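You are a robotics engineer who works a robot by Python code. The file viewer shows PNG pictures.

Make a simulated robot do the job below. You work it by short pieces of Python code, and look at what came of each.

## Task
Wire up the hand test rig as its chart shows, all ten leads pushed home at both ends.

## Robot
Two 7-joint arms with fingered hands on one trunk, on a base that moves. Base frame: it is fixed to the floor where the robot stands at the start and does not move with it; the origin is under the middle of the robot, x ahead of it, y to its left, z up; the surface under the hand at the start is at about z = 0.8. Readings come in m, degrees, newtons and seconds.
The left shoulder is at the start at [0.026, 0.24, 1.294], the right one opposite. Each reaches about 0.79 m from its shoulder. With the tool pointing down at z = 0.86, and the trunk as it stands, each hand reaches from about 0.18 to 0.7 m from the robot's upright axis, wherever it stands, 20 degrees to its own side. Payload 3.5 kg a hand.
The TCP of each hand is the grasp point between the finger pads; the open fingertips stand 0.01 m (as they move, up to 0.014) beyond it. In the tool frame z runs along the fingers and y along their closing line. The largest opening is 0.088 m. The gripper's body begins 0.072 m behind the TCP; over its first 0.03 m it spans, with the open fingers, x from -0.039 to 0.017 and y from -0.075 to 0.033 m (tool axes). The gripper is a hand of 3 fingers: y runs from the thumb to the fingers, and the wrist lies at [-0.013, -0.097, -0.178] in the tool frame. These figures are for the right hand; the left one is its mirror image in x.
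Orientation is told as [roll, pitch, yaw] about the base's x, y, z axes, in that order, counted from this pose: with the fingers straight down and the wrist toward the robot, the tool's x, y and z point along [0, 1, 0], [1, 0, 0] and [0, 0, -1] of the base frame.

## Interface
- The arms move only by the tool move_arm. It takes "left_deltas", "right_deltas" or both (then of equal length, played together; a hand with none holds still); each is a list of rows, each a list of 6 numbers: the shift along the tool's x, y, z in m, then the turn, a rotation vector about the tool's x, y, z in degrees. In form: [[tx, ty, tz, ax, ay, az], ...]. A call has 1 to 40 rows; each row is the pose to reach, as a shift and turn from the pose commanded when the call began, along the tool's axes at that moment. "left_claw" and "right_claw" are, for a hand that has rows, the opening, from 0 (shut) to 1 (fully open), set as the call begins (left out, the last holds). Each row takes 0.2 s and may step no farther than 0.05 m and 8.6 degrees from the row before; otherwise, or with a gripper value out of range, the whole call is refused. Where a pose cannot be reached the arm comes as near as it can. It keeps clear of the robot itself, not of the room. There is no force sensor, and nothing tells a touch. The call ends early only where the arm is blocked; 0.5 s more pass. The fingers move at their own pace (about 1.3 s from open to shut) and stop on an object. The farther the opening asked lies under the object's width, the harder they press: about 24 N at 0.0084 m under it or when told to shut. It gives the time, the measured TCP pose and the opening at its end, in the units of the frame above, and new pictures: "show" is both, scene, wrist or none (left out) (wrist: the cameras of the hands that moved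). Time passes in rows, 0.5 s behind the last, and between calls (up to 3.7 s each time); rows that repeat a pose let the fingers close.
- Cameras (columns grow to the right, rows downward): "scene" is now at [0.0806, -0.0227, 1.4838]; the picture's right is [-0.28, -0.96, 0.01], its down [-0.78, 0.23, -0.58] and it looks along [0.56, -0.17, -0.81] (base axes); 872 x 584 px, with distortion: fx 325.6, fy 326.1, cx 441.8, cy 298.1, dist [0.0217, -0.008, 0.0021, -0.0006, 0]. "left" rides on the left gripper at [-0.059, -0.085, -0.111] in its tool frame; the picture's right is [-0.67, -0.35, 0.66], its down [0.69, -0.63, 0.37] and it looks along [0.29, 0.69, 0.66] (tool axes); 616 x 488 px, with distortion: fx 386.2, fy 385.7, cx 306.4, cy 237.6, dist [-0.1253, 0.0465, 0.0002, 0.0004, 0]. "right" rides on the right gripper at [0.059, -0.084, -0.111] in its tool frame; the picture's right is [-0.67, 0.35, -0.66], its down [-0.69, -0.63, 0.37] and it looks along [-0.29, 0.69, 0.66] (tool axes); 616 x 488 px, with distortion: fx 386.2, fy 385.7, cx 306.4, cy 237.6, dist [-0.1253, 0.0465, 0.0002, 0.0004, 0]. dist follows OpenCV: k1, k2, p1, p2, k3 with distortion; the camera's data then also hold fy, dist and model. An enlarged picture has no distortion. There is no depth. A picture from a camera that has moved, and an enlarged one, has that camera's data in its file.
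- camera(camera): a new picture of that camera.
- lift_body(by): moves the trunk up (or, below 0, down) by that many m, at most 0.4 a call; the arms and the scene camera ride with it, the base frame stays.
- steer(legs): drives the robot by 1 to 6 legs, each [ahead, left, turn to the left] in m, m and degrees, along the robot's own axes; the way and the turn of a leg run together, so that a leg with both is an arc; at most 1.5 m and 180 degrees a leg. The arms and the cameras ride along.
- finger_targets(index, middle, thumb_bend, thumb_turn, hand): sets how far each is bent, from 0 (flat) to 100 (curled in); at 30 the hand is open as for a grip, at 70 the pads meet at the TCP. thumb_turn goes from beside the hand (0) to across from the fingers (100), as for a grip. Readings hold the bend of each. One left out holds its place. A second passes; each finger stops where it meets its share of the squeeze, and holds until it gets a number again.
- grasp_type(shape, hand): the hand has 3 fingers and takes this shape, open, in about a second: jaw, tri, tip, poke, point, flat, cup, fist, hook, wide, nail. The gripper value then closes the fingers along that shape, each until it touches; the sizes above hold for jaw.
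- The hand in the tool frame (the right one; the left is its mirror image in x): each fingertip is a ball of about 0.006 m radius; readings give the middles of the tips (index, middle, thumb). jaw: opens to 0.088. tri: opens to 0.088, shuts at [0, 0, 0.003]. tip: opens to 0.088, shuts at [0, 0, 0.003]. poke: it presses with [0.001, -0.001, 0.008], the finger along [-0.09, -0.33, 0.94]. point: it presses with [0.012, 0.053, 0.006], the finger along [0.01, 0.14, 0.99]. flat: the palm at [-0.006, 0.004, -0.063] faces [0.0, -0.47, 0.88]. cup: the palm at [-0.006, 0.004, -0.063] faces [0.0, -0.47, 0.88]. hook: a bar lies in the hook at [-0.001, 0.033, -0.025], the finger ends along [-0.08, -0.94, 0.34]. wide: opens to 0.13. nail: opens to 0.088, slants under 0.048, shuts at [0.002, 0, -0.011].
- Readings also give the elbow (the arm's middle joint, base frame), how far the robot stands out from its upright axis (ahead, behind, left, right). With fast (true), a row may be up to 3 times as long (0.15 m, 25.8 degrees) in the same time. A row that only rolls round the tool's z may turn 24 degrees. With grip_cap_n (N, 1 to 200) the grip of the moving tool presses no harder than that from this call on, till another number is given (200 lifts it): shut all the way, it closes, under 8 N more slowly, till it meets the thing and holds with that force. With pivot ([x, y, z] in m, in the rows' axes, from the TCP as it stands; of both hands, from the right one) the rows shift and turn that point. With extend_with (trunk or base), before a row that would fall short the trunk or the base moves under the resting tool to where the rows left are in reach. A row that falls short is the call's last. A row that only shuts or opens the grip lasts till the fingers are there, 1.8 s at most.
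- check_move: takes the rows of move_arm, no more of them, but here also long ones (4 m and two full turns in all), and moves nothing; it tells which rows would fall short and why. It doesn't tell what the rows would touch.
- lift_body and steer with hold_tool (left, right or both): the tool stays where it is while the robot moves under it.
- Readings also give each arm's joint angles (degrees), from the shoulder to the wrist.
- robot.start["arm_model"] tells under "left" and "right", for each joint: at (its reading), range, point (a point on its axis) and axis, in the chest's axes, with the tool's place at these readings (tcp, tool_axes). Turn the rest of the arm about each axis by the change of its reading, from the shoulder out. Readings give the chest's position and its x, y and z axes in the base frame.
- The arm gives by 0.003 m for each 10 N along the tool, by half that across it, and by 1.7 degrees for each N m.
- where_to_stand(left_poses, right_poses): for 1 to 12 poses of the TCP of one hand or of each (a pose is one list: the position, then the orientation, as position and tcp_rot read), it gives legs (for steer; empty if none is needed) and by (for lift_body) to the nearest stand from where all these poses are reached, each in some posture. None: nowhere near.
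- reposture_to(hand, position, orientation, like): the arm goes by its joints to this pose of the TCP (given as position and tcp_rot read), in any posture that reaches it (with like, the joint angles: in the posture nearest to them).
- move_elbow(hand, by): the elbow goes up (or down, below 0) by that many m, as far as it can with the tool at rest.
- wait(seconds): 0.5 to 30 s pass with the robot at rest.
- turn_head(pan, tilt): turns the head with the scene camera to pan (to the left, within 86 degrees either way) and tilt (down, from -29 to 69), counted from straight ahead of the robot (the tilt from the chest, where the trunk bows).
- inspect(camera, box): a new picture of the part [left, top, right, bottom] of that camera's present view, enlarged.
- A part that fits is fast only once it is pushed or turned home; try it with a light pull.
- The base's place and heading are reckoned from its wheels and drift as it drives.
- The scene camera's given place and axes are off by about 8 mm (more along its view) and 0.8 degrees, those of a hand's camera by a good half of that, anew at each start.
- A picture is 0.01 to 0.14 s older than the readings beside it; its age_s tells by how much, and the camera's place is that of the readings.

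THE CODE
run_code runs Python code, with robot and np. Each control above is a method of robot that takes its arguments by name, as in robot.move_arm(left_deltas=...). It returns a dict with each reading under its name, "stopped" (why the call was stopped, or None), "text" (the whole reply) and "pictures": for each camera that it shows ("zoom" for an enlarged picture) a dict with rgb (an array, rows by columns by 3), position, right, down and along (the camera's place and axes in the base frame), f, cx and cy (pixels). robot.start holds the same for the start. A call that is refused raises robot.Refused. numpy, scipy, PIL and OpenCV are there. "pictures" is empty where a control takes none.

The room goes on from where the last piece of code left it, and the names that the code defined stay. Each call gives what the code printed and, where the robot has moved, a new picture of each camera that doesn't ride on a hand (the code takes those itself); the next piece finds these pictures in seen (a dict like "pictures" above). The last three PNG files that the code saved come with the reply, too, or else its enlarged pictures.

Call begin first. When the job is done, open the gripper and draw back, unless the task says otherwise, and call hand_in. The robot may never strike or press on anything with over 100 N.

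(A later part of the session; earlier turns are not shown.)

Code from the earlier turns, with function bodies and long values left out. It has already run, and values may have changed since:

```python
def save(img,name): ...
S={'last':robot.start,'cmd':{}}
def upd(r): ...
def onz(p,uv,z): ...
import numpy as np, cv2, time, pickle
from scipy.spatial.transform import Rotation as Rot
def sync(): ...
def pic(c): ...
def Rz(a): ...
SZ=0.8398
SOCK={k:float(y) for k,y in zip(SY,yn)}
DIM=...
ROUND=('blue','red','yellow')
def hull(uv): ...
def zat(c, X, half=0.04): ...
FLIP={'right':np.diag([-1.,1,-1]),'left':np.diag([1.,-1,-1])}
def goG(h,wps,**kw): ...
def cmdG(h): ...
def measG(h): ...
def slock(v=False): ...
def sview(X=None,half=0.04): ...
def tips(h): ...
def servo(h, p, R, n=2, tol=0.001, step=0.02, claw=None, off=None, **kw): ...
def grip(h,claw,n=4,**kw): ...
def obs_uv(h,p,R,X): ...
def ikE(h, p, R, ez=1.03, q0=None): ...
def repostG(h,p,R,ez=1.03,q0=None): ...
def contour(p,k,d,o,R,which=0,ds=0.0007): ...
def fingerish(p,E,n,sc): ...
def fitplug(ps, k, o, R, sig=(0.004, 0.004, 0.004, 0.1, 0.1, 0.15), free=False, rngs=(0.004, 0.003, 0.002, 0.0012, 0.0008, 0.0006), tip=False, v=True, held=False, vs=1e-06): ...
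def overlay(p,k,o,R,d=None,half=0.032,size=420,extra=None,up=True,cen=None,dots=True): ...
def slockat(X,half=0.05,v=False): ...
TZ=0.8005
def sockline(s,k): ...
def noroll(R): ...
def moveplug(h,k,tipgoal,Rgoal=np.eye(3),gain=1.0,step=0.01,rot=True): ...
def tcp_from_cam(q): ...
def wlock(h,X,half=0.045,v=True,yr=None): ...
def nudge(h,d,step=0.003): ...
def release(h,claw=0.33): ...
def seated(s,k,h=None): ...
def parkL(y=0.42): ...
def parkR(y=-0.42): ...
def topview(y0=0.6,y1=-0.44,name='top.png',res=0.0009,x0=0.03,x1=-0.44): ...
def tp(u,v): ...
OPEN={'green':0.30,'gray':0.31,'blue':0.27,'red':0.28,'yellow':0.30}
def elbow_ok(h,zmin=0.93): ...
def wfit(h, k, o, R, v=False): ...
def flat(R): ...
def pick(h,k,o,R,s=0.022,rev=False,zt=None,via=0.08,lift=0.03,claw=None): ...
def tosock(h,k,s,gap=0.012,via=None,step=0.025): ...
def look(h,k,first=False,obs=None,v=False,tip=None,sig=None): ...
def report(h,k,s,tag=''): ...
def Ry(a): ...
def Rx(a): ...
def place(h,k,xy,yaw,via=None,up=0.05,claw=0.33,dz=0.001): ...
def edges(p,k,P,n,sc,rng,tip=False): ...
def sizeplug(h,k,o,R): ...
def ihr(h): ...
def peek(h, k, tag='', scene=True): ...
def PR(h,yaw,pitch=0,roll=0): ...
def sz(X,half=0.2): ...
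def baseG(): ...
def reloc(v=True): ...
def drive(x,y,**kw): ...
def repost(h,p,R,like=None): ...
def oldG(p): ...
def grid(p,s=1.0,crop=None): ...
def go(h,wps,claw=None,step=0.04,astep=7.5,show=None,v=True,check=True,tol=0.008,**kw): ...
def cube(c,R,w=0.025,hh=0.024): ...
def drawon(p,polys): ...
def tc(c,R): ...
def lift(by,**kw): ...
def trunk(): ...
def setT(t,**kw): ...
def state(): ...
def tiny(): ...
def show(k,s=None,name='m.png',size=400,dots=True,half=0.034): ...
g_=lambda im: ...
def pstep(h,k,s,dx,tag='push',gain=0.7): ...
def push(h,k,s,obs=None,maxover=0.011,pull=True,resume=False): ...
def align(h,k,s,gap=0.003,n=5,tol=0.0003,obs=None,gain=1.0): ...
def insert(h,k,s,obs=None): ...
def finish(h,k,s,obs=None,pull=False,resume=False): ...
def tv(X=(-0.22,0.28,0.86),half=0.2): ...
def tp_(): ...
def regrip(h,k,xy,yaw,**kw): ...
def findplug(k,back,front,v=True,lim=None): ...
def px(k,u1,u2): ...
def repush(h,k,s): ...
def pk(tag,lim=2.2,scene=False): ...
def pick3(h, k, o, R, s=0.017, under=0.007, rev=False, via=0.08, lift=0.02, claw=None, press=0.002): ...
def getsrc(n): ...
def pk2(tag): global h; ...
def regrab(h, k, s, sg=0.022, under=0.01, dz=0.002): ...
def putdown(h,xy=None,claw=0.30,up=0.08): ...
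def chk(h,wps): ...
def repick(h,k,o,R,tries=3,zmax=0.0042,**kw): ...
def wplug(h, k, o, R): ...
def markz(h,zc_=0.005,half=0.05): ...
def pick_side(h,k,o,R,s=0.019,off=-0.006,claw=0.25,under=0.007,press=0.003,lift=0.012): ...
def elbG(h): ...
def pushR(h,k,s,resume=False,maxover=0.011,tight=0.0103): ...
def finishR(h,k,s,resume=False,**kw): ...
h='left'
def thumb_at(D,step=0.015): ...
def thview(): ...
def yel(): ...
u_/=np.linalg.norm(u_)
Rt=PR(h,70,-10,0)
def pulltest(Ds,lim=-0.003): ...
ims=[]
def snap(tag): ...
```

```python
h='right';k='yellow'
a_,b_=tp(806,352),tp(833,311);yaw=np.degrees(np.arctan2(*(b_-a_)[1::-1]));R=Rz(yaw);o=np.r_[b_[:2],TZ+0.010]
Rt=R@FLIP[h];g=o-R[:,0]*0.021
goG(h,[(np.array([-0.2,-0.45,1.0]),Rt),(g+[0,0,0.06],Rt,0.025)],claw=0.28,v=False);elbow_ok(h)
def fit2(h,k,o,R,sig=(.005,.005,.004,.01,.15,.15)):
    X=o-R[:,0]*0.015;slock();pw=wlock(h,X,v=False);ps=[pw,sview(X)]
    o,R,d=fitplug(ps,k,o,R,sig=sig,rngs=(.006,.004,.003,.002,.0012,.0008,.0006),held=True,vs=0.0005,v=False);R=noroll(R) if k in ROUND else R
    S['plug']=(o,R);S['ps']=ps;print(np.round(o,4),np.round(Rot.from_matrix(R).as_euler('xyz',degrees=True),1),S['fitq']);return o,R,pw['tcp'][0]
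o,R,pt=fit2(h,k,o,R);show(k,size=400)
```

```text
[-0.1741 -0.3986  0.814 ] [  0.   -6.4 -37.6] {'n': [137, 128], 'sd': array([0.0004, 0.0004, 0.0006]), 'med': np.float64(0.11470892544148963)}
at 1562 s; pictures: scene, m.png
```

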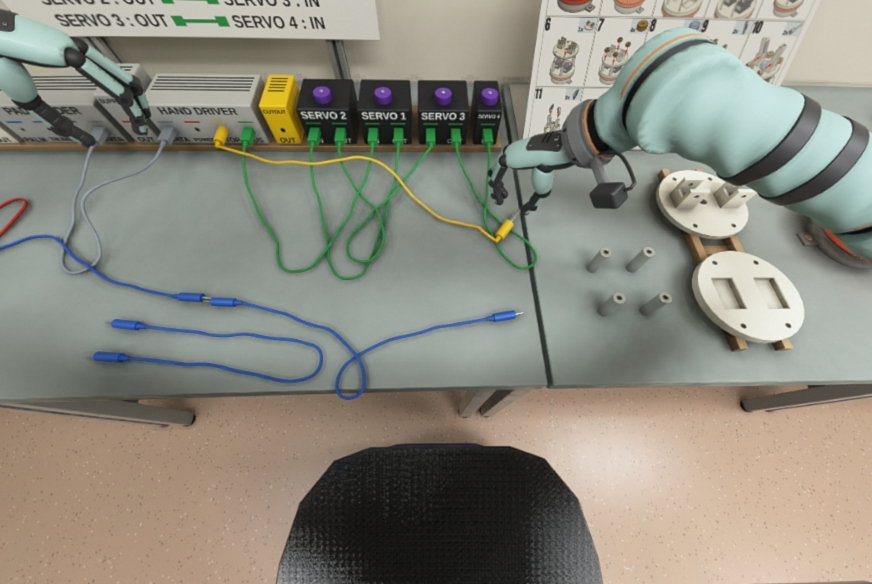

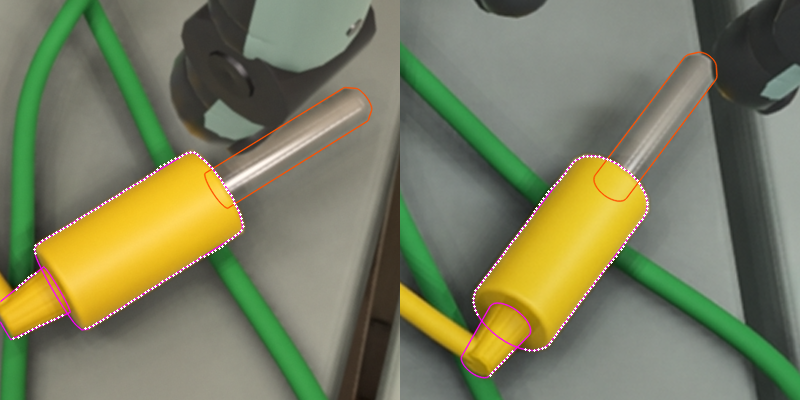

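```python
def pickP(h,k,o,R,s=0.0205,dz=0.001,under=0.007,lift=0.03,claw=0.27):
    Rt=R@FLIP[h];g=o-R[:,0]*s+[0,0,dz];goG(h,[(g+[0,0,0.022],Rt,0.015)],claw=claw,v=False)
    for up in(0.008,0.0):
        pt=wlock(h,g,v=False)['tcp'][0];nudge(h,g+[0,0,up]-pt,0.005)
    grip(h,max(0,(DIM[k][1]-under)/0.089),n=6);S['ih']=(Rt.T@(R[:,0]*s+[0,0,-dz]),Rt.T@R);nudge(h,[0,0,lift],0.008)
pickP(h,k,o,R);pk('up');show(k,size=400)
```

```text
up t1568 z0.84 | x -20.4 y -1.9 z 3.5 [-1.1  1.7] [64] [  6  10   4 -10  12   3   0 -11   2]
at 1568 s; pictures: scene, m.png
```

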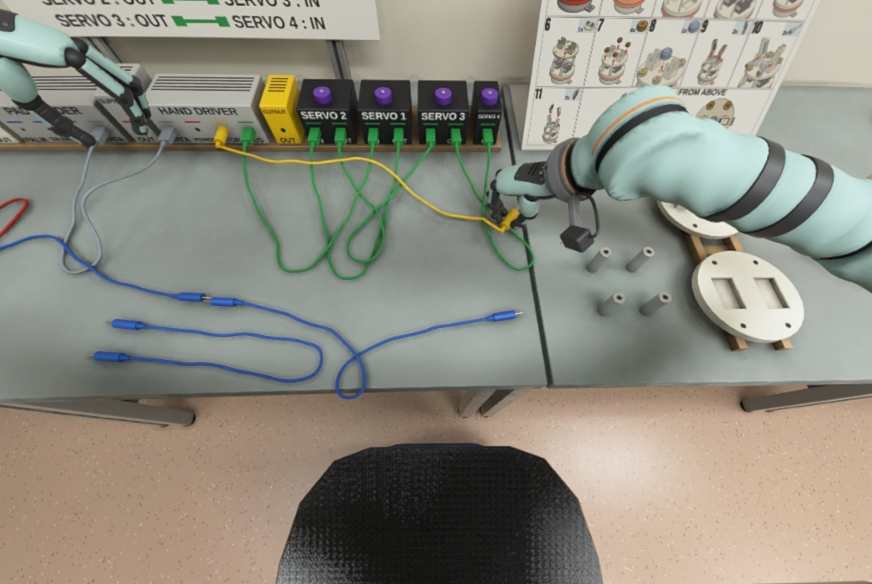

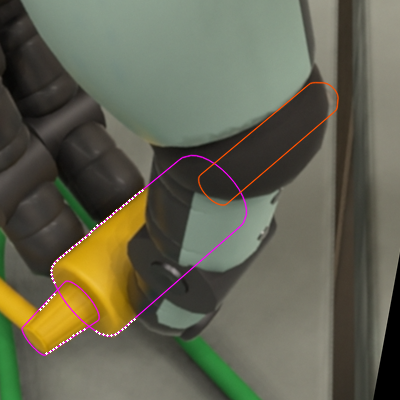

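```python
goG(h,[(np.array([-0.20,-0.37,0.865]),PR(h,-25),0.015)],v=False)
r=upd(robot.steer(legs=[[-0.09,0.13,0],[-0.06,0.17,0],[0.18,0.015,0]]));sync();reloc(False);pk('a');state()
_=topview(0.2,-0.3,res=0.0007,x0=0.02,x1=-0.40)
```

```text
a t1573 z0.86 | x -20.6 y -1.6 z 4.1 [-1.7  1.2] [61] [  6  10   4 -10  12   3   0 -11   2]
trunk -0.220 base [-0.654  0.035 -0.552] l [-0.144  0.365  0.979] ez 1.08 J [56, 91, -23, 98, 146, -90, -12] r [-0.156 -0.056  0.864] ez 1.00 J [71, 59, -49, 115, 100, -74, 23]
at 1573 s; pictures: scene, top.png
```

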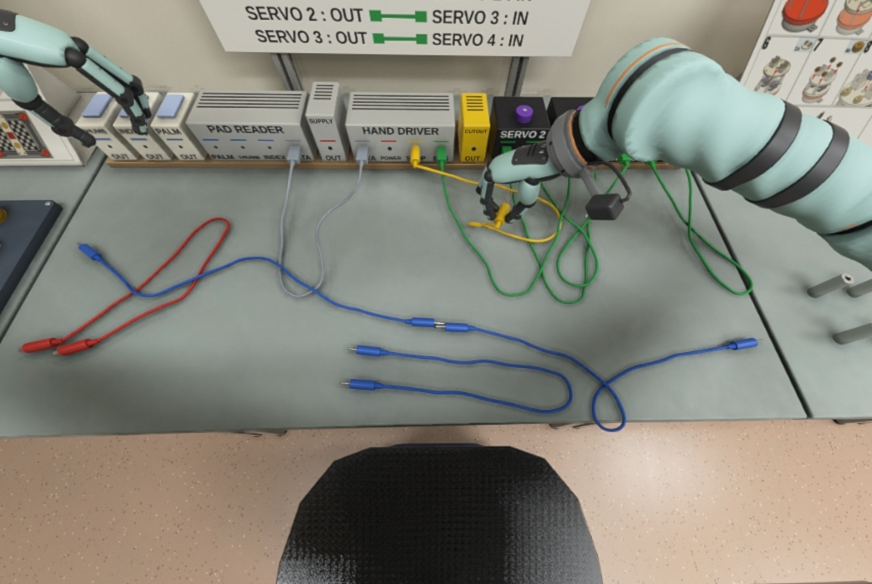

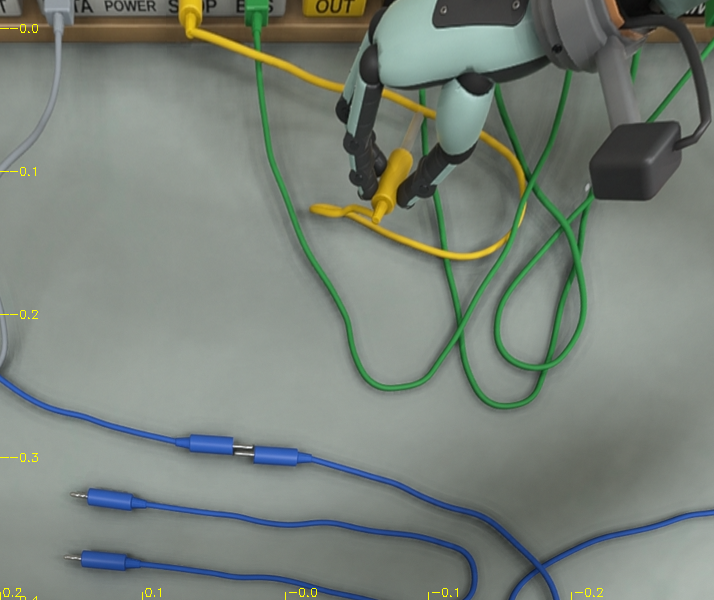

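```python
r=upd(robot.steer(legs=[[-0.29,0.11,0]]));sync();f1=pic('scene')
r=upd(robot.steer(legs=[[0.275,-0.105,0]]));sync();reloc(False);pk('a');state()
_=topview(0.2,-0.3,res=0.0007,x0=0.02,x1=-0.42)
```

```text
a t1577 z0.87 | x -20.9 y -1.1 z 4.8 [-1.7  1.8] [72] [  6  10   4 -10  12   3   0 -11   2]
trunk -0.220 base [-0.669  0.037 -0.718] l [-0.156  0.366  0.981] ez 1.09 J [55, 91, -23, 99, 147, -90, -12] r [-0.172 -0.055  0.865] ez 1.00 J [71, 59, -49, 116, 100, -74, 24]
at 1577 s; pictures: scene, top.png
```

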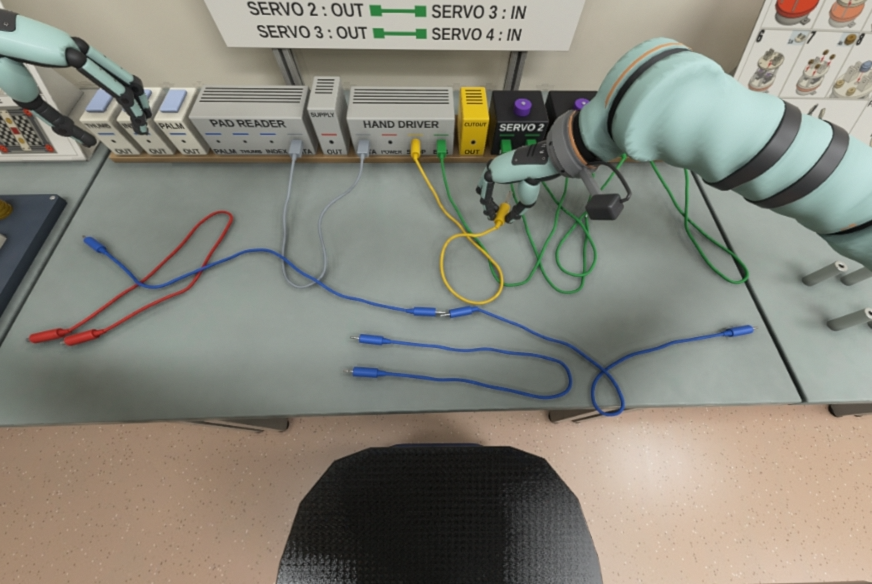

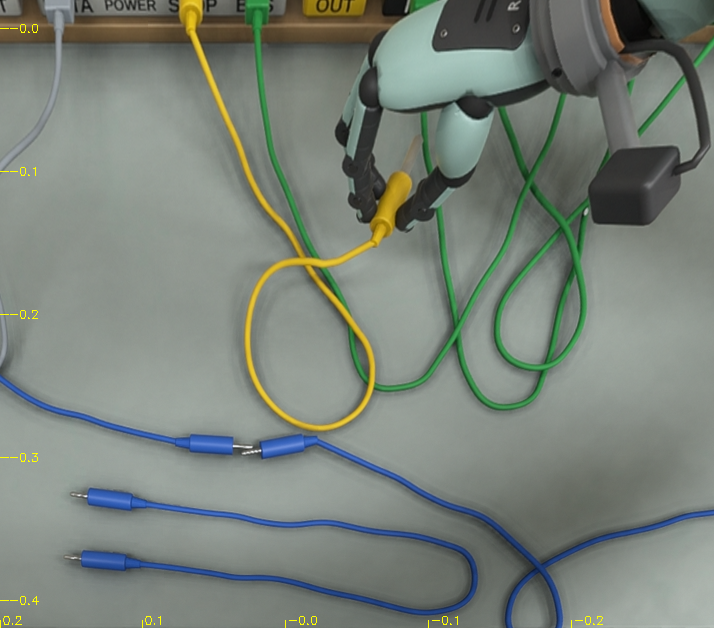

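```python
goG(h,[(np.array([-0.115,-0.047,0.845]),PR(h,0),0.015)],v=False);putdown(h,claw=0.28,up=0.075)
setT(-0.25,hold_tool='right');drive(-0.662,0.02,hold_tool='right');reloc(False);state()
X=measG(h)[0];o,R=findplug(k,[X[0]-0.011,X[1],0.807],[X[0]+0.019,X[1],0.807],lim=0.6)
s='CUT'
if repick(h,k,o,R,s=0.0205,claw=0.27,lift=0.025):
    tosock(h,k,s,step=0.015);look(h,k,first=True);report(h,k,s);show(k,s,size=300)
```

```text
base [-0.662  0.022 -0.818]
trunk -0.248 base [-0.663  0.023 -0.832] l [-0.152  0.35   0.95 ] ez 1.05 J [52, 93, -16, 101, 147, -91, -11] r [-0.118 -0.047  0.876] ez 1.08 J [105, 59, -80, 95, 138, -64, -23]
find yellow [-0.095  -0.047   0.8078] yaw 2 pitch -5.5  {0: 301} [120] med 0.24
pick n 78 wrist-scene [ 2.  -0.3  0.3] move [  1.1  -2.1 -14.8]
pick n 91 wrist-scene [ 2.  -0.6  0.4] move [ 0.2  1.2 -5.3]
grip z 0.8088 w 0.0118 0.01 [[4.3, 9.7, 3.0], [-8.4, 11.3, 3.0], [-0.1, -12.2, 3.0]]
up t1595 z0.83 | x -18.8 y -0.6 z -0.7 [6.1 0.6] [74] [  4  10   3  -8  11   3   0 -12   3]
 | tip -12.7 -1.5 2.0 | gap 41.63 | rpy 0.0 -2.9 -2.0 | ih -19.2 -1.0 0.4 | n 76 138 lk 37 med 0.24
at 1597 s; pictures: scene, m.png
```

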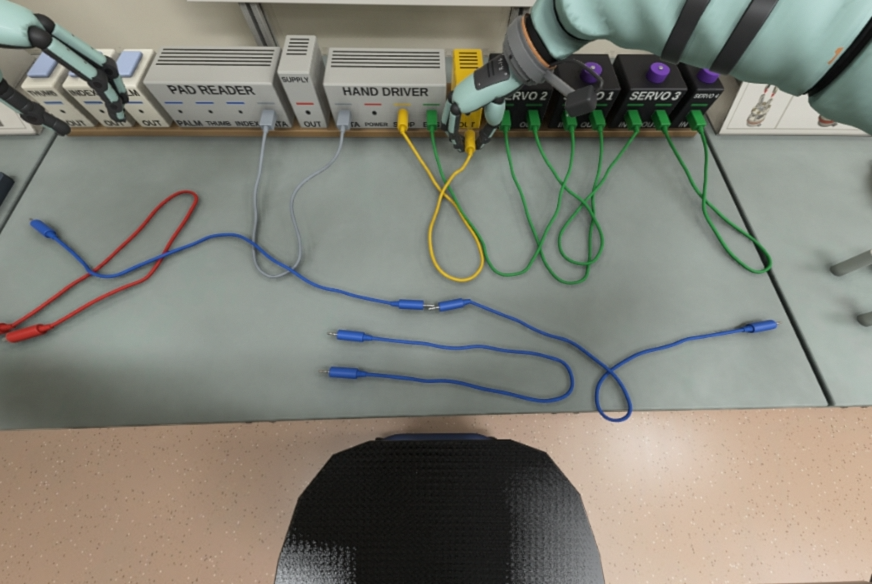

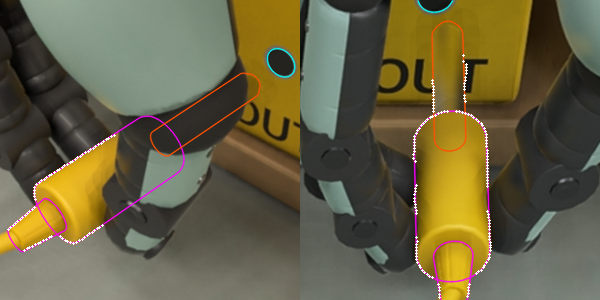

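```python
finishR(h,k,s)
```

```text
al1 | tip -4.5 -0.0 0.6 | gap 33.51 | rpy 0.0 0.8 0.1 | ih -19.1 -0.8 1.0 | n 75 128 lk 32 med 0.19
start g25.9 ov-0.1 ih19.1/0.7 p-0 y0 |  g23.7 ov-0.1 ih19.1/0.6 p-0 y0 |  g19.3 ov1.5 ih18.5/0.6 p-0 y0 |  g13.9 ov2.1 ih18.0/0.4 p-1 y-1 |  g11.2 ov5.4 ih15.4/-0.4 p-0 y-1 | tight g10.8 ov5.0 ih15.1/-1.8 p1 y-1 |  g10.7 ov7.1 ih14.1/-2.8 p1 y-0 |  g10.4 ov9.0 ih12.0/-4.9 p1 y0
TOO HARD | tip 18.6 0.4 0.2 | gap 10.38 | rpy 0.0 1.3 0.1 | ih -12.0 0.4 -4.9 | n 93 86 lk 33 med 0.22
FAILED [ 4.5  9.3  2.8 -7.6 10.1  3.1  1.2 -9.3  0.6]
at 1605 s; pictures: scene, m.png
```

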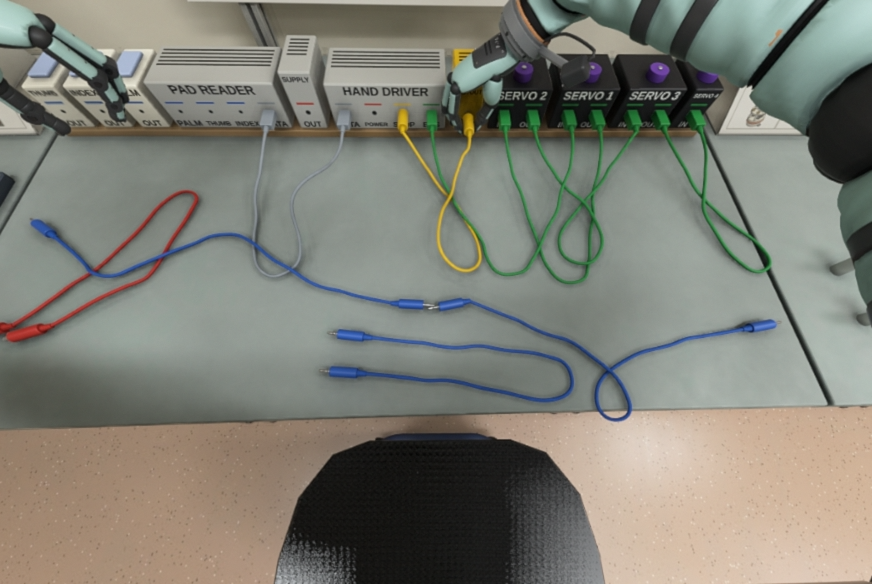

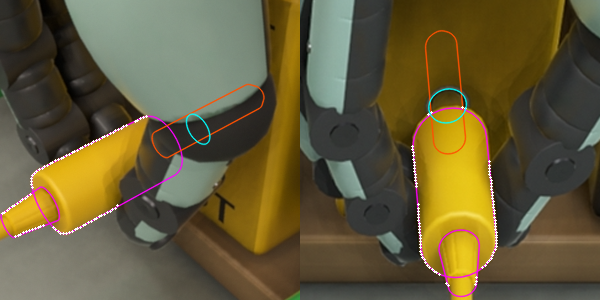

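```python
regrab(h,k,s,sg=0.022,under=0.0103,dz=0.0015);S['tight']=True;finishR(h,k,s,resume=True)
```

```text
regrab | tip 18.2 0.1 0.5 | gap 10.75 | rpy -0.0 0.9 0.3 | ih -21.9 -0.6 1.8 | n 66 45 lk 17 med 0.21
 g10.3 ov5.6 ih18.9/1.0 p0 y-1 |  g6.9 ov4.4 ih19.0/0.5 p-1 y-0 |  g5.4 ov5.0 ih19.1/0.5 p-1 y0 |  g2.5 ov4.3 ih19.0/0.5 p-1 y0 |  g-0.1 ov4.0 ih19.2/0.8 p-1 y0 | home? g-0.4 ov5.4 ih19.3/1.9 p-1 y0 | home? g-0.4 ov7.2 ih17.5/0.8 p-0 y0
HOME | tip 29.4 0.5 0.2 | gap -0.41 | rpy 0.0 -0.2 0.3 | ih -17.5 -0.6 0.8 | n 74 55 lk 25 med 0.22
OK [  7.6   9.6   3.5  -8.9  11.2   2.3   1.6 -11.1   1.5]
seated CUT gap -0.49 dy dz [0.15 0.01] rpy [0.  0.3 0.5] [34]
at 1618 s; pictures: scene, m.png
```

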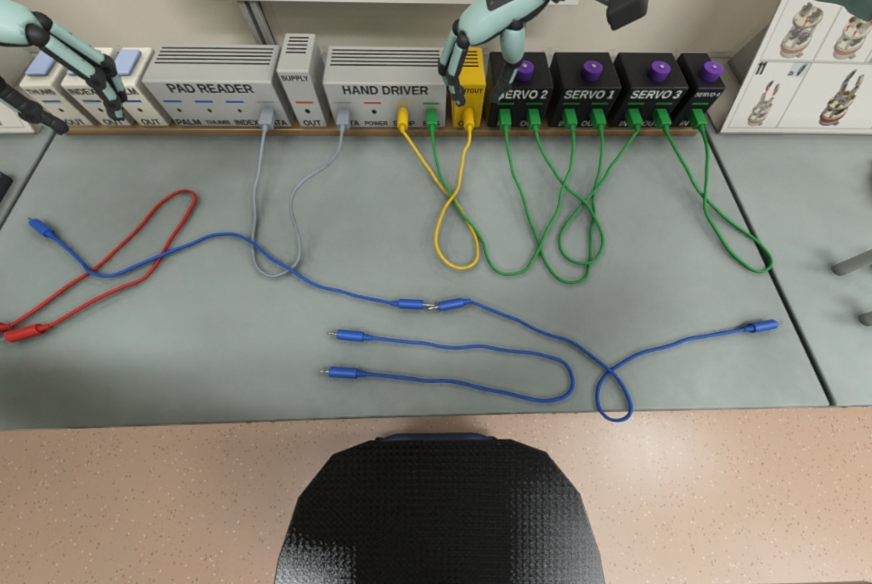

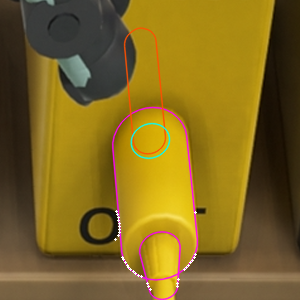

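```python
def repush2(h,k,s,pushes=(0.0025,0.002,0.002),under=0.010):
    X=np.array([-0.0003,SOCK[s],SZ]);Rt=PR(h,0,0 if k in ROUND else 4);g=X+[-0.0215,0,0.0015]
    goG(h,[(g+[-0.03,0,0.07],Rt),(g+[-0.004,0,0.025],Rt,0.02)],claw=OPEN[k]-0.02,v=False);elbow_ok(h)
    for dz in(0.01,0.0):
        pt,_=wlock(h,X,v=False)['tcp'];nudge(h,g+[0,0,dz]-pt,0.006)
    pt,Rtm=wlock(h,X,v=False)['tcp']
    if np.linalg.norm(g-pt)>0.001: nudge(h,g-pt);pt,Rtm=wlock(h,X,v=False)['tcp']
    S['ih']=(Rtm.T@(X-pt),Rtm.T);grip(h,max(0,(DIM[k][1]-under)/0.089),n=6);look(h,k,tip=());log=['%.2f'%(-S['plug'][0][0]*1000)]
    for dx in pushes:
        nudge(h,[dx,0,0]);look(h,k,tip=());log.append('%.2f ih%.1f'%(-S['plug'][0][0]*1000,abs(S['ih'][0][0])*1000))
    print(s,log);nudge(h,[-0.0015,0,0]);release(h,OPEN[k]+0.02)
drive(-0.662,-0.025);reloc(False)
seated('S2I','green');seated('S2O','green')
repush2('right','green','S2I');seated('S2I','green');show('green','S2I',size=300)
for s_,k_ in(('S2O','green'),('S1I','green'),('D_BUS','green'),('D_STOP','yellow')): seated(s_,k_)
```

```text
base [-0.66  -0.025 -1.032]
seated S2I gap -0.01 dy dz [0.19 0.03] rpy [ 0.  -0.3 -1.4] [144]
seated S2O gap -0.02 dy dz [-0.09  0.18] rpy [ 1.2 -0.4  0.2] [147]
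S2I ['0.45', '0.41 ih20.1', '0.37 ih19.5', '0.35 ih18.3']
seated S2I gap -0.33 dy dz [-0.03  0.08] rpy [-0.1  0.1  0.1] [145]
seated S2O gap -0.09 dy dz [-0.1   0.18] rpy [ 1.2 -0.5  0.2] [147]
seated S1I gap -0.08 dy dz [-0.09  0.22] rpy [ 1.1 -0.4  0.3] [149]
seated D_BUS gap -0.27 dy dz [-0.06 -0.02] rpy [ 0.1 -0.   0.2] [145]
seated D_STOP gap -0.40 dy dz [0.06 0.21] rpy [ 0.  -0.6 -0.3] [136]
at 1631 s; pictures: scene, m.png
```

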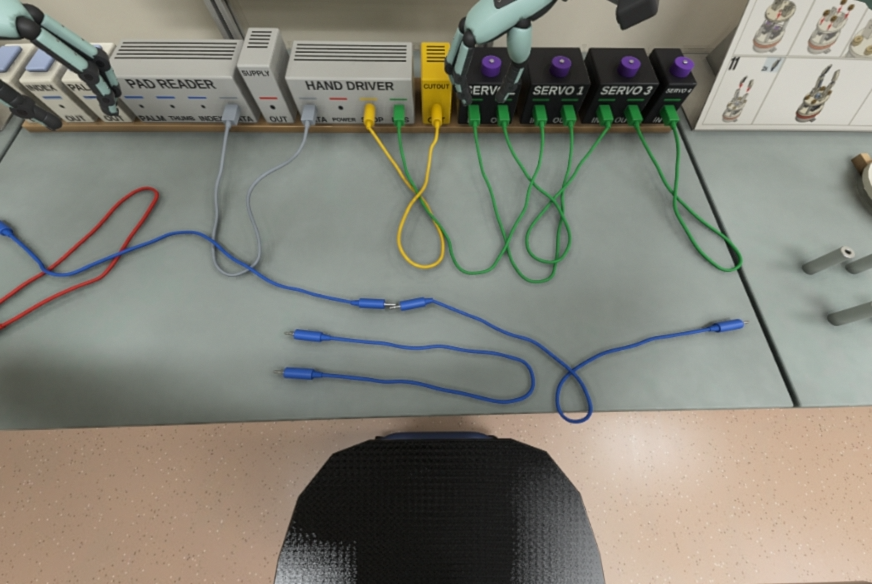

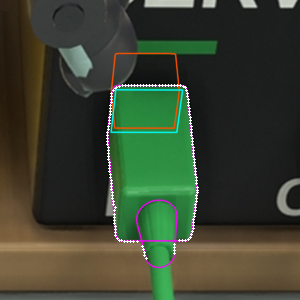

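```python
h='right';k='blue';f_=sview();pa,pb=onz(f_,(361,302),0.806),onz(f_,(383,303),0.806)
goG(h,[(np.array([-0.15,-0.1,0.98]),PR(h,-20))],v=False)
setT(-0.16);drive(-0.71,0.20);reloc(False)
o,R=findplug(k,pa,pb)
goG(h,[(np.array([-0.27,0.06,0.93]),PR(h,-80))],v=False)
if repick(h,k,o,R,s=0.019,lift=0.02):
    goG(h,[(np.array([-0.26,0.10,0.865]),PR(h,-60),0.02),(np.array([-0.22,0.16,0.868]),PR(h,-20),0.02)],v=False)
    drive(-0.685,0.36);reloc(False);pk('a')
state();tiny()
```

```text
base [-0.707  0.202 -1.106]
find blue [-0.2922  0.0361  0.8063] yaw -95 pitch 1.5  {0: 271} [136] med 0.35
pick n 92 wrist-scene [ 1.5  0.6 -0.2] move [  0.5   2.1 -16.5]
pick n 93 wrist-scene [1.8 0.6 0.4] move [ 0.9  0.2 -6.8]
grip z 0.8103 w 0.0066 0.0062 [[4.9, 8.0, 2.6], [-9.7, 7.1, 2.9], [-0.3, -13.5, 3.5]]
up t1647 z0.83 | x -19.1 y -2.8 z 3.8 [ 2.7 -0.7] [68] [  5   8   3 -10   7   3   0 -14   4]
wplug [-0.2897  0.0376  0.8062] yaw -96 [90] 0.21
pick n 86 wrist-scene [ 0.3 -1.2 -0.2] move [ -0.5   0.8 -14.2]
pick n 86 wrist-scene [ 0.1 -0.1 -0.1] move [-0.4 -0.2 -8.1]
grip z 0.8080 w 0.0068 0.0057 [[4.8, 7.1, 4.6], [-10.7, 7.5, 3.1], [-1.2, -12.8, 3.4]]
up t1659 z0.82 | x -18.4 y -2.7 z 3.8 [ 1.3 -0. ] [71] [  5   7   5 -11   8   3  -1 -13   3]
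base [-0.69   0.363 -1.321]
a t1664 z0.87 | x -18.6 y -3.6 z 3.9 [-0.1  1.6] [66] [  6   8   3  -9   7   3  -1 -13   3]
trunk -0.160 base [-0.69   0.36  -1.379] l [-0.18   0.691  1.04 ] ez 1.13 J [56, 82, -25, 93, 142, -96, -10] r [-0.2    0.323  0.869] ez 1.14 J [92, 52, -90, 103, 99, -39, 9]
at 1665 s; pictures: scene
```

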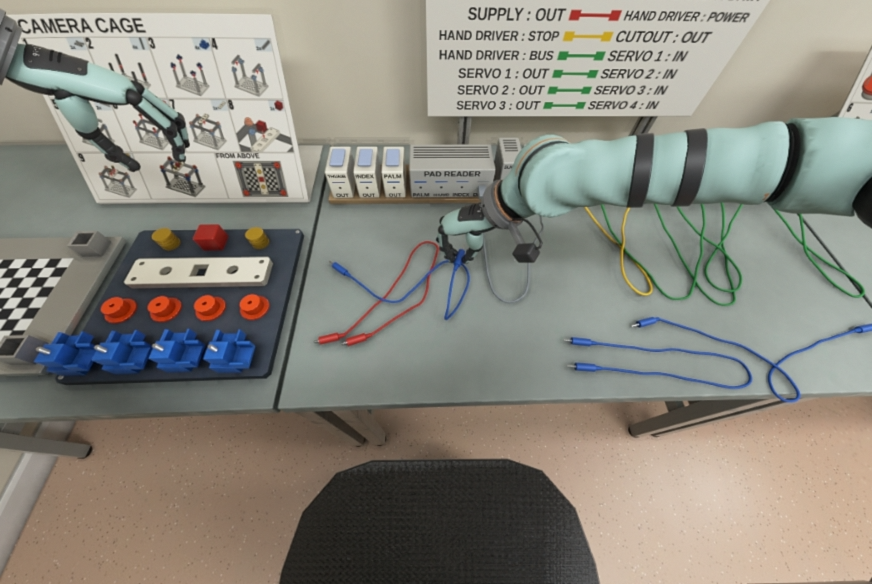

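```python
def stage(h,k,s,xy,by,claw=0.25,s_=0.0205):
    goG(h,[(np.r_[xy,0.85],PR(h,0),0.02)],v=False);putdown(h,claw=claw,up=0.08)
    setT(-0.25,hold_tool=h);drive(-0.668 if by>0.42 else -0.662,by,hold_tool=h);reloc(False)
    ez=S['last'][h+'_elbow'][2]
    if ez>1.06: upd(robot.move_elbow(hand=h,by=1.03-ez))
    state();X=measG(h)[0];o,R=findplug(k,[X[0]-0.011,X[1],0.807],[X[0]+0.019,X[1],0.807],lim=0.6)
    if repick(h,k,o,R,s=s_,claw=claw,lift=0.022):
        tosock(h,k,s,gap=0.009,step=0.015);look(h,k,first=True);report(h,k,s);return True
goG('left',[(np.array([-0.22,0.66,1.12]),PR('left',25))],v=False)
s='R_THUMB'
if stage(h,k,s,[-0.085,0.315],0.39): show(k,s,size=300)
```

```text
base [-0.662  0.395 -0.979]
trunk -0.250 base [-0.663  0.395 -1.002] l [-0.192  0.689  1.03 ] ez 1.09 J [63, 99, -15, 107, 156, -96, 1] r [-0.085  0.316  0.88 ] ez 1.05 J [101, 55, -72, 85, 140, -74, -24]
find blue [-0.0732  0.3189  0.8064] yaw 80 pitch 0.7  {0: 308} [136] med 0.29
Traceback (most recent call last):
  File "code204", line 11, in <module>
    if stage(h,k,s,[-0.085,0.315],0.39): show(k,s,size=300)
       ~~~~~^^^^^^^^^^^^^^^^^^^^^^^^^^^
  File "code204", line 7, in stage
    if repick(h,k,o,R,s=s_,claw=claw,lift=0.022):
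       ~~~~~~^^^^^^^^^^^^^^^^^^^^^^^^^^^^^^^^^^^
  File "code168", line 4, in repick
    pick(h,k,o,R,**kw)
    ~~~~^^^^^^^^^^^^^^
Short: CHECK: right hand would fall short: row 8, 9, 10, 11, 12, 13 (row 8: joint 5 at its end (1 is at the shoulder); short by 0.001 m and 3.0 degrees; another posture of the arm reaches the last pose; with extend_with the robot looks for a place from which the rows are in reach)
at 1676 s; pictures: scene, 6294_zoom.png, 6296_zoom.png, 6298_zoom.png
```

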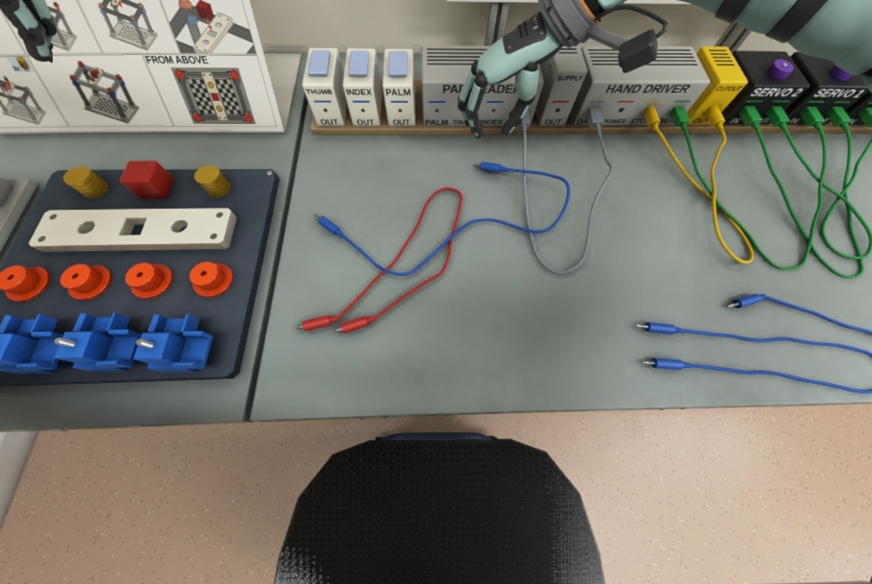

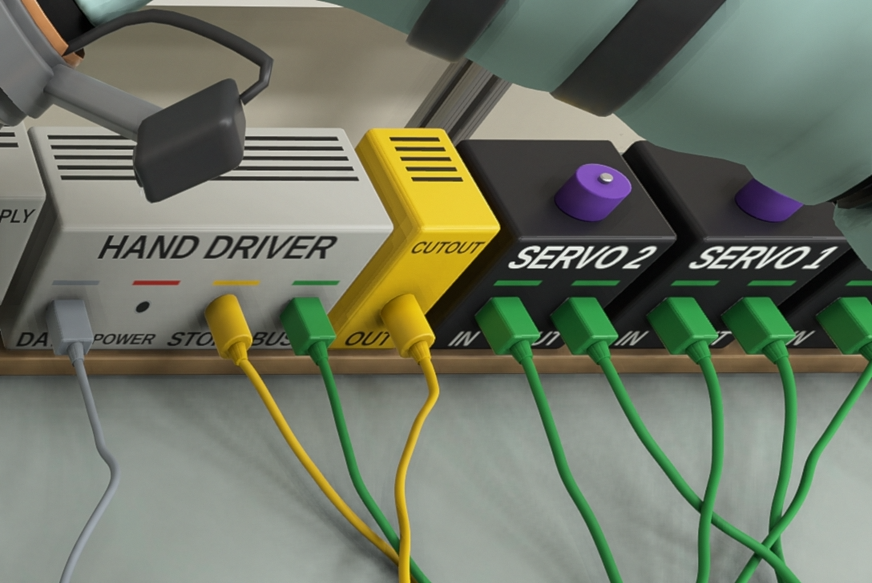

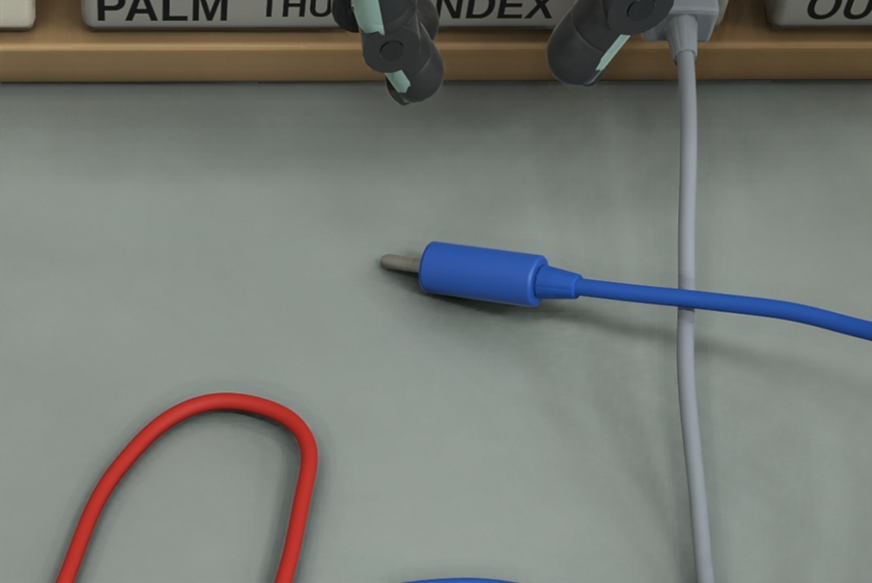

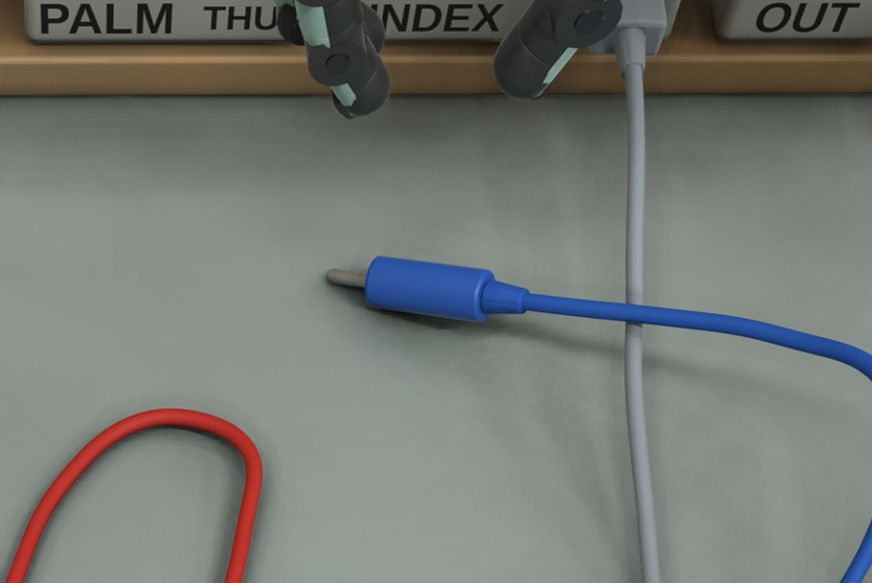

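```python
o,R=S['plug']
goG('right',[(np.array([-0.15,0.25,0.97]),PR('right',0)),(np.array([-0.18,0.08,1.0]),PR('right',-10))],v=False)
drive(-0.668,0.28);reloc(False)
h='left';Rt=flat(R)@FLIP[h];g=o-R[:,0]*0.02
goG(h,[(np.array([-0.17,0.42,1.0]),PR(h,55)),(g+[0,0,0.07],Rt,0.025)],claw=0.26,v=False);elbow_ok(h);state()
o,R,pt=fit2(h,k,o,R);show(k,size=400)
```

```text
base [-0.667  0.275 -1.302]
trunk -0.249 base [-0.667  0.277 -1.398] l [-0.078  0.301  0.876] ez 1.03 J [96, 46, -63, 104, 86, -102, 101] r [-0.187 -0.039  1.   ] ez 1.10 J [86, 96, -48, 99, 164, -98, -21]
[-0.0735  0.3174  0.8067] [ 0.  18.5 59.7] {'n': [122, 126], 'sd': array([0.0004, 0.0004, 0.0004]), 'med': np.float64(0.11617143422729001)}
at 1686 s; pictures: scene, m.png
```

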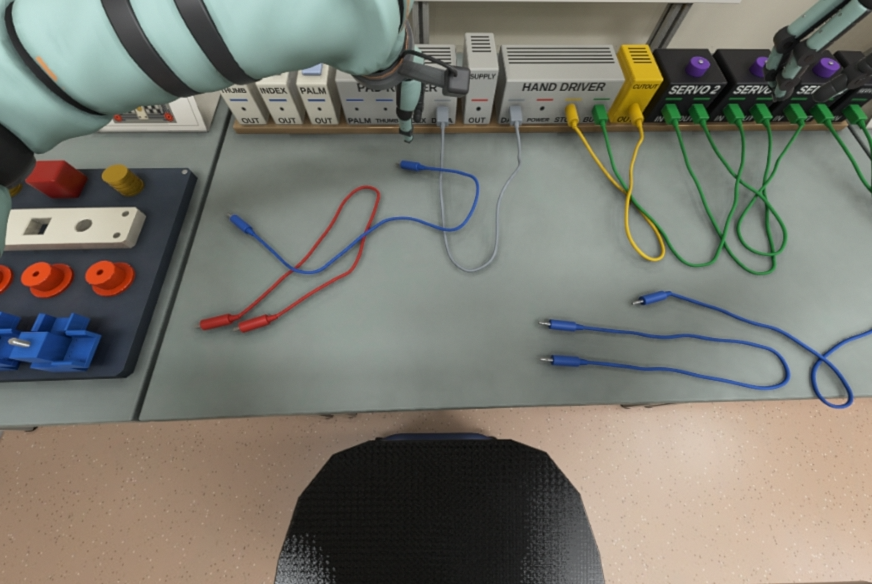

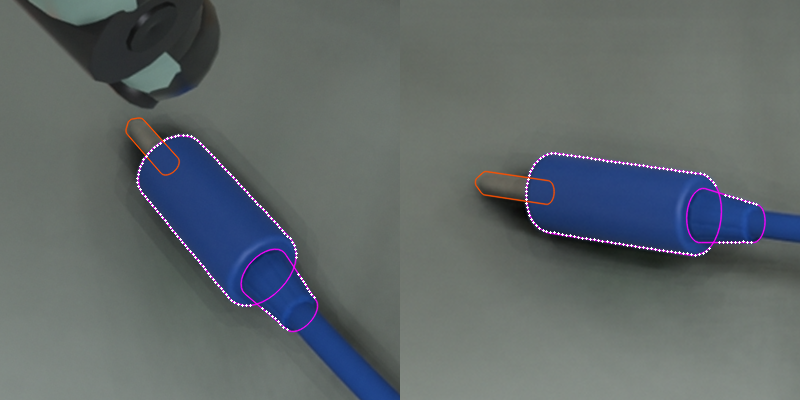

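```python
pickP(h,k,o,R,s=0.0205,dz=-0.0003,lift=0.025,claw=0.25);pk('up')
goG(h,[(np.array([-0.16,0.38,0.86]),PR(h,45),0.02),(np.array([-0.23,0.42,0.86]),PR(h,20),0.02),(np.array([-0.12,0.36,0.85]),PR(h,0),0.02)],v=False);pk('a')
tosock(h,k,s,gap=0.009,step=0.015);look(h,k,first=True);report(h,k,s);show(k,s,size=300);state()
```

```text
up t1694 z0.84 | x 20.8 y 0.4 z 1.0 [-1.4  1. ] [65] [ -5  10   3   9  10   3   0 -10   2]
a t1700 z0.85 | x 20.9 y -0.0 z 0.6 [-0.3  0.8] [63] [ -5  10   3  10  10   2   0 -10   2]
 | tip -9.7 1.2 2.0 | gap 23.66 | rpy 0.0 -3.3 1.2 | ih 21.5 -0.4 -0.4 | n 65 88 lk 56 med 0.13
trunk -0.249 base [-0.667  0.277 -1.398] l [-0.044  0.341  0.841] ez 0.97 J [85, 42, -47, 71, 127, -92, -21] r [-0.187 -0.038  1.   ] ez 1.10 J [86, 96, -48, 99, 164, -98, -21]
at 1705 s; pictures: scene, m.png
```

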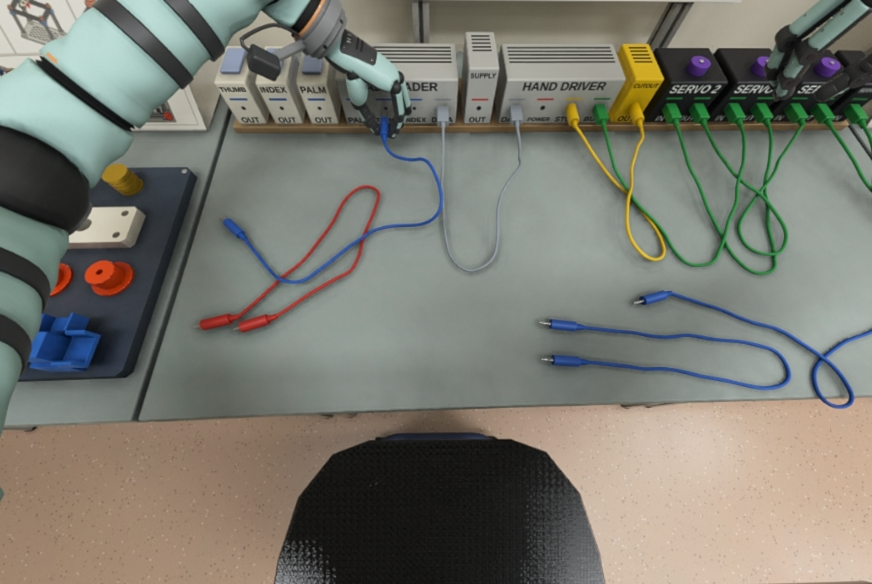

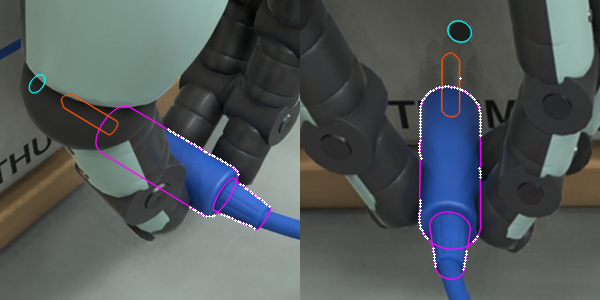

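```python
finishR(h,k,s)
```

```text
al0 | tip -4.3 0.4 0.7 | gap 18.31 | rpy -0.0 -0.4 0.1 | ih 21.2 -0.7 -0.2 | n 64 87 lk 63 med 0.17
start g11.6 ov0.6 ih21.1/-0.7 p-2 y0 |  g10.2 ov1.4 ih20.5/-0.9 p-2 y-2 |  g9.2 ov2.6 ih19.8/-0.7 p-1 y0 |  g6.0 ov4.6 ih19.1/-1.1 p-3 y1 | tight g5.9 ov4.5 ih18.9/-1.4 p-3 y1 |  g4.6 ov5.4 ih18.6/-1.3 p-2 y1 |  g0.8 ov3.8 ih18.6/-1.4 p-1 y-0 |  g0.1 ov5.3 ih18.7/-1.1 p-1 y-1 | home? g-0.1 ov6.9 ih18.1/-1.4 p-1 y-0 | home? g-0.0 ov8.8 ih16.6/-1.2 p-1 y-0
HOME | tip 14.0 -0.4 1.0 | gap -0.02 | rpy 0.0 -0.8 -0.2 | ih 16.6 0.6 -1.2 | n 68 89 lk 60 med 0.16
OK [-6.8 10.2  2.5  9.   9.3  2.9 -3.2 -7.9  2. ]
seated R_THUMB gap -1.04 dy dz [-0.21  0.03] rpy [ 0.  -1.2 -0.2] [126]
at 1718 s; pictures: scene, m.png
```

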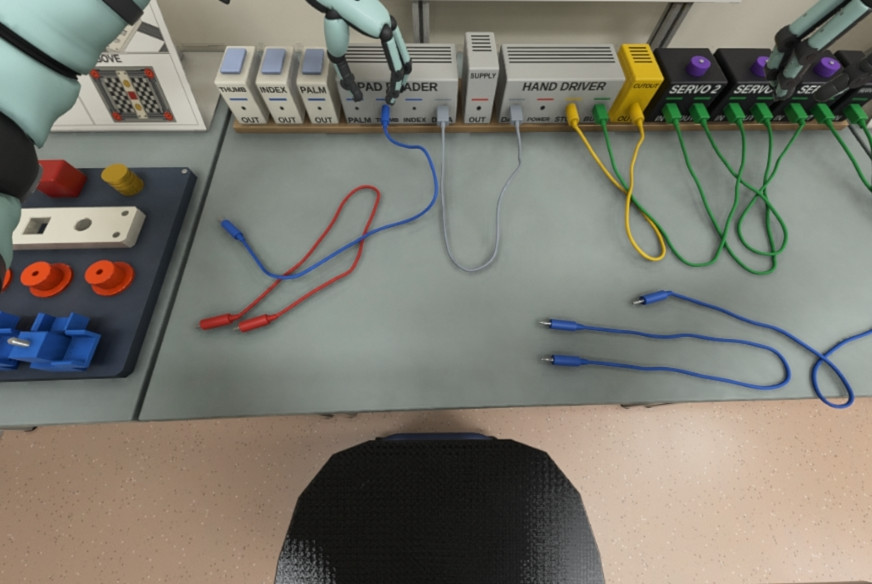

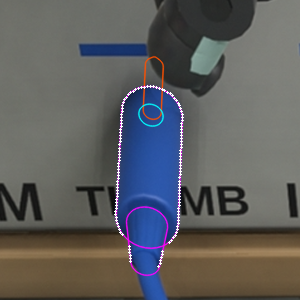

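```python
f_=sview();pa,pb=onz(f_,(241,237),0.806),onz(f_,(226,224),0.806)
goG('left',[(np.array([-0.13,0.38,0.97]),PR('left',5,5)),(np.array([-0.24,0.56,1.05]),PR('left',25))],v=False)
goG('right',[(np.array([-0.19,0.05,1.0]),PR('right',0))],v=False)
drive(-0.69,0.585);drive(-0.67,0.585);reloc(False);state()
h='right';s='T_OUT';o,R=findplug(k,pa,pb)
goG(h,[(np.array([-0.2,0.48,0.95]),PR(h,25))],v=False)
if repick(h,k,o,R,s=0.0205,claw=0.25,lift=0.022,press=0.004):
    goG(h,[(np.array([-0.11,0.535,0.845]),PR(h,0),0.02)],v=False)
    tosock(h,k,s,gap=0.009,step=0.015);look(h,k,first=True);report(h,k,s);show(k,s,size=300)
```

```text
base [-0.688  0.594 -1.898]
base [-0.673  0.582 -1.998]
trunk -0.249 base [-0.673  0.577 -2.101] l [-0.243  0.858  1.049] ez 1.14 J [72, 114, -28, 115, 165, -86, -6] r [-0.197  0.346  1.   ] ez 1.09 J [92, 84, -48, 104, 160, -98, -15]
find blue [-0.1753  0.5523  0.8064] yaw 47 pitch 1.4  {0: 344} [132] med 0.23
pick n 83 wrist-scene [ 1.  -0.7  0.4] move [ -0.6   1.2 -18.2]
pick n 80 wrist-scene [ 2.1 -1.8  0.1] move [ 2.1 -1.1 -3.3]
grip z 0.8096 w 0.0057 0.0043 [[5.2, 7.5, 4.1], [-9.0, 7.4, 2.5], [0.4, -12.4, 2.7]]
up t1738 z0.83 | x -20.2 y -3.4 z 3.1 [ 3.7 -2. ] [62] [  5   8   4  -9   7   2   0 -12   3]
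wplug [-0.1717  0.5486  0.8066] yaw 41 [106] 0.12
pick n 78 wrist-scene [0.3 1.9 0.5] move [  0.6   1.9 -17.4]
pick n 85 wrist-scene [0.7 0.3 0.3] move [ 0.3 -0.7 -4.9]
grip z 0.8098 w 0.0067 0.0066 [[5.0, 8.3, 2.8], [-10.2, 6.1, 3.2], [0.0, -13.4, 2.7]]
up t1748 z0.83 | x -19.4 y -2.8 z 2.8 [ 3.6 -1.9] [64] [  5   8   3 -10   6   3   0 -13   3]
 | tip -9.4 -1.5 2.9 | gap 23.33 | rpy 0.0 -4.6 -2.2 | ih -19.5 -4.4 2.9 | n 67 89 lk 30 med 0.13
at 1753 s; pictures: scene, m.png
```

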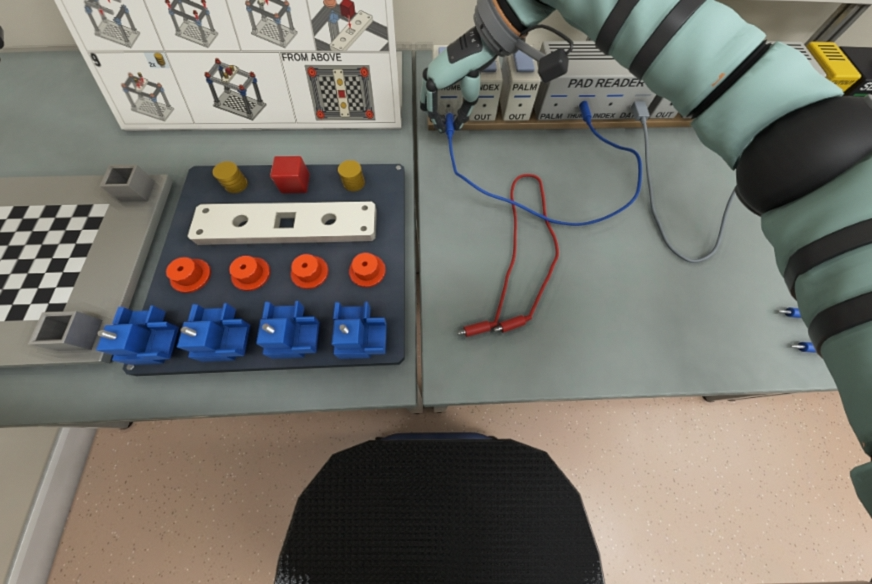

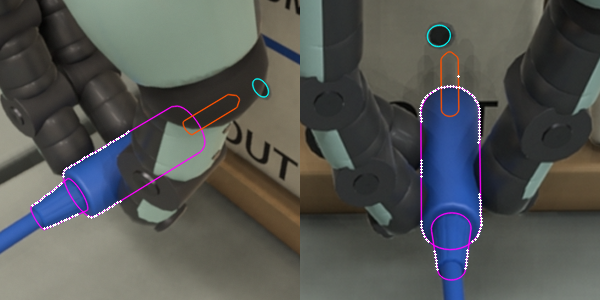

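```python
finishR(h,k,s)
```

```text
al0 | tip -5.6 0.7 -0.2 | gap 19.61 | rpy 0.0 1.0 1.5 | ih -19.2 -3.7 3.6 | n 66 77 lk 30 med 0.18
Traceback (most recent call last):
  File "code209", line 1, in <module>
    finishR(h,k,s)
    ~~~~~~~^^^^^^^
  File "code183", line 37, in finishR
    ok=ok and pushR(h,k,s,resume=resume,**kw);print('OK' if ok else 'FAILED',np.round(tips(h)*1000,1).ravel())
              ~~~~~^^^^^^^^^^^^^^^^^^^^^^^^^^
  File "code183", line 25, in pushR
    grip(h,max(0,(DIM[k][1]-tight)/0.089),n=3);S['tight']=True;lk('tight');continue
                                                               ~~^^^^^^^^^
  File "code183", line 8, in lk
    look(h,k,tip=());o,R=S['plug'];a=Rot.from_matrix(R).as_euler('xyz',degrees=True)
    ~~~~^^^^^^^^^^^^
Short: plug lost? n=[3, 38]
at 1759 s; pictures: scene, m.png
```

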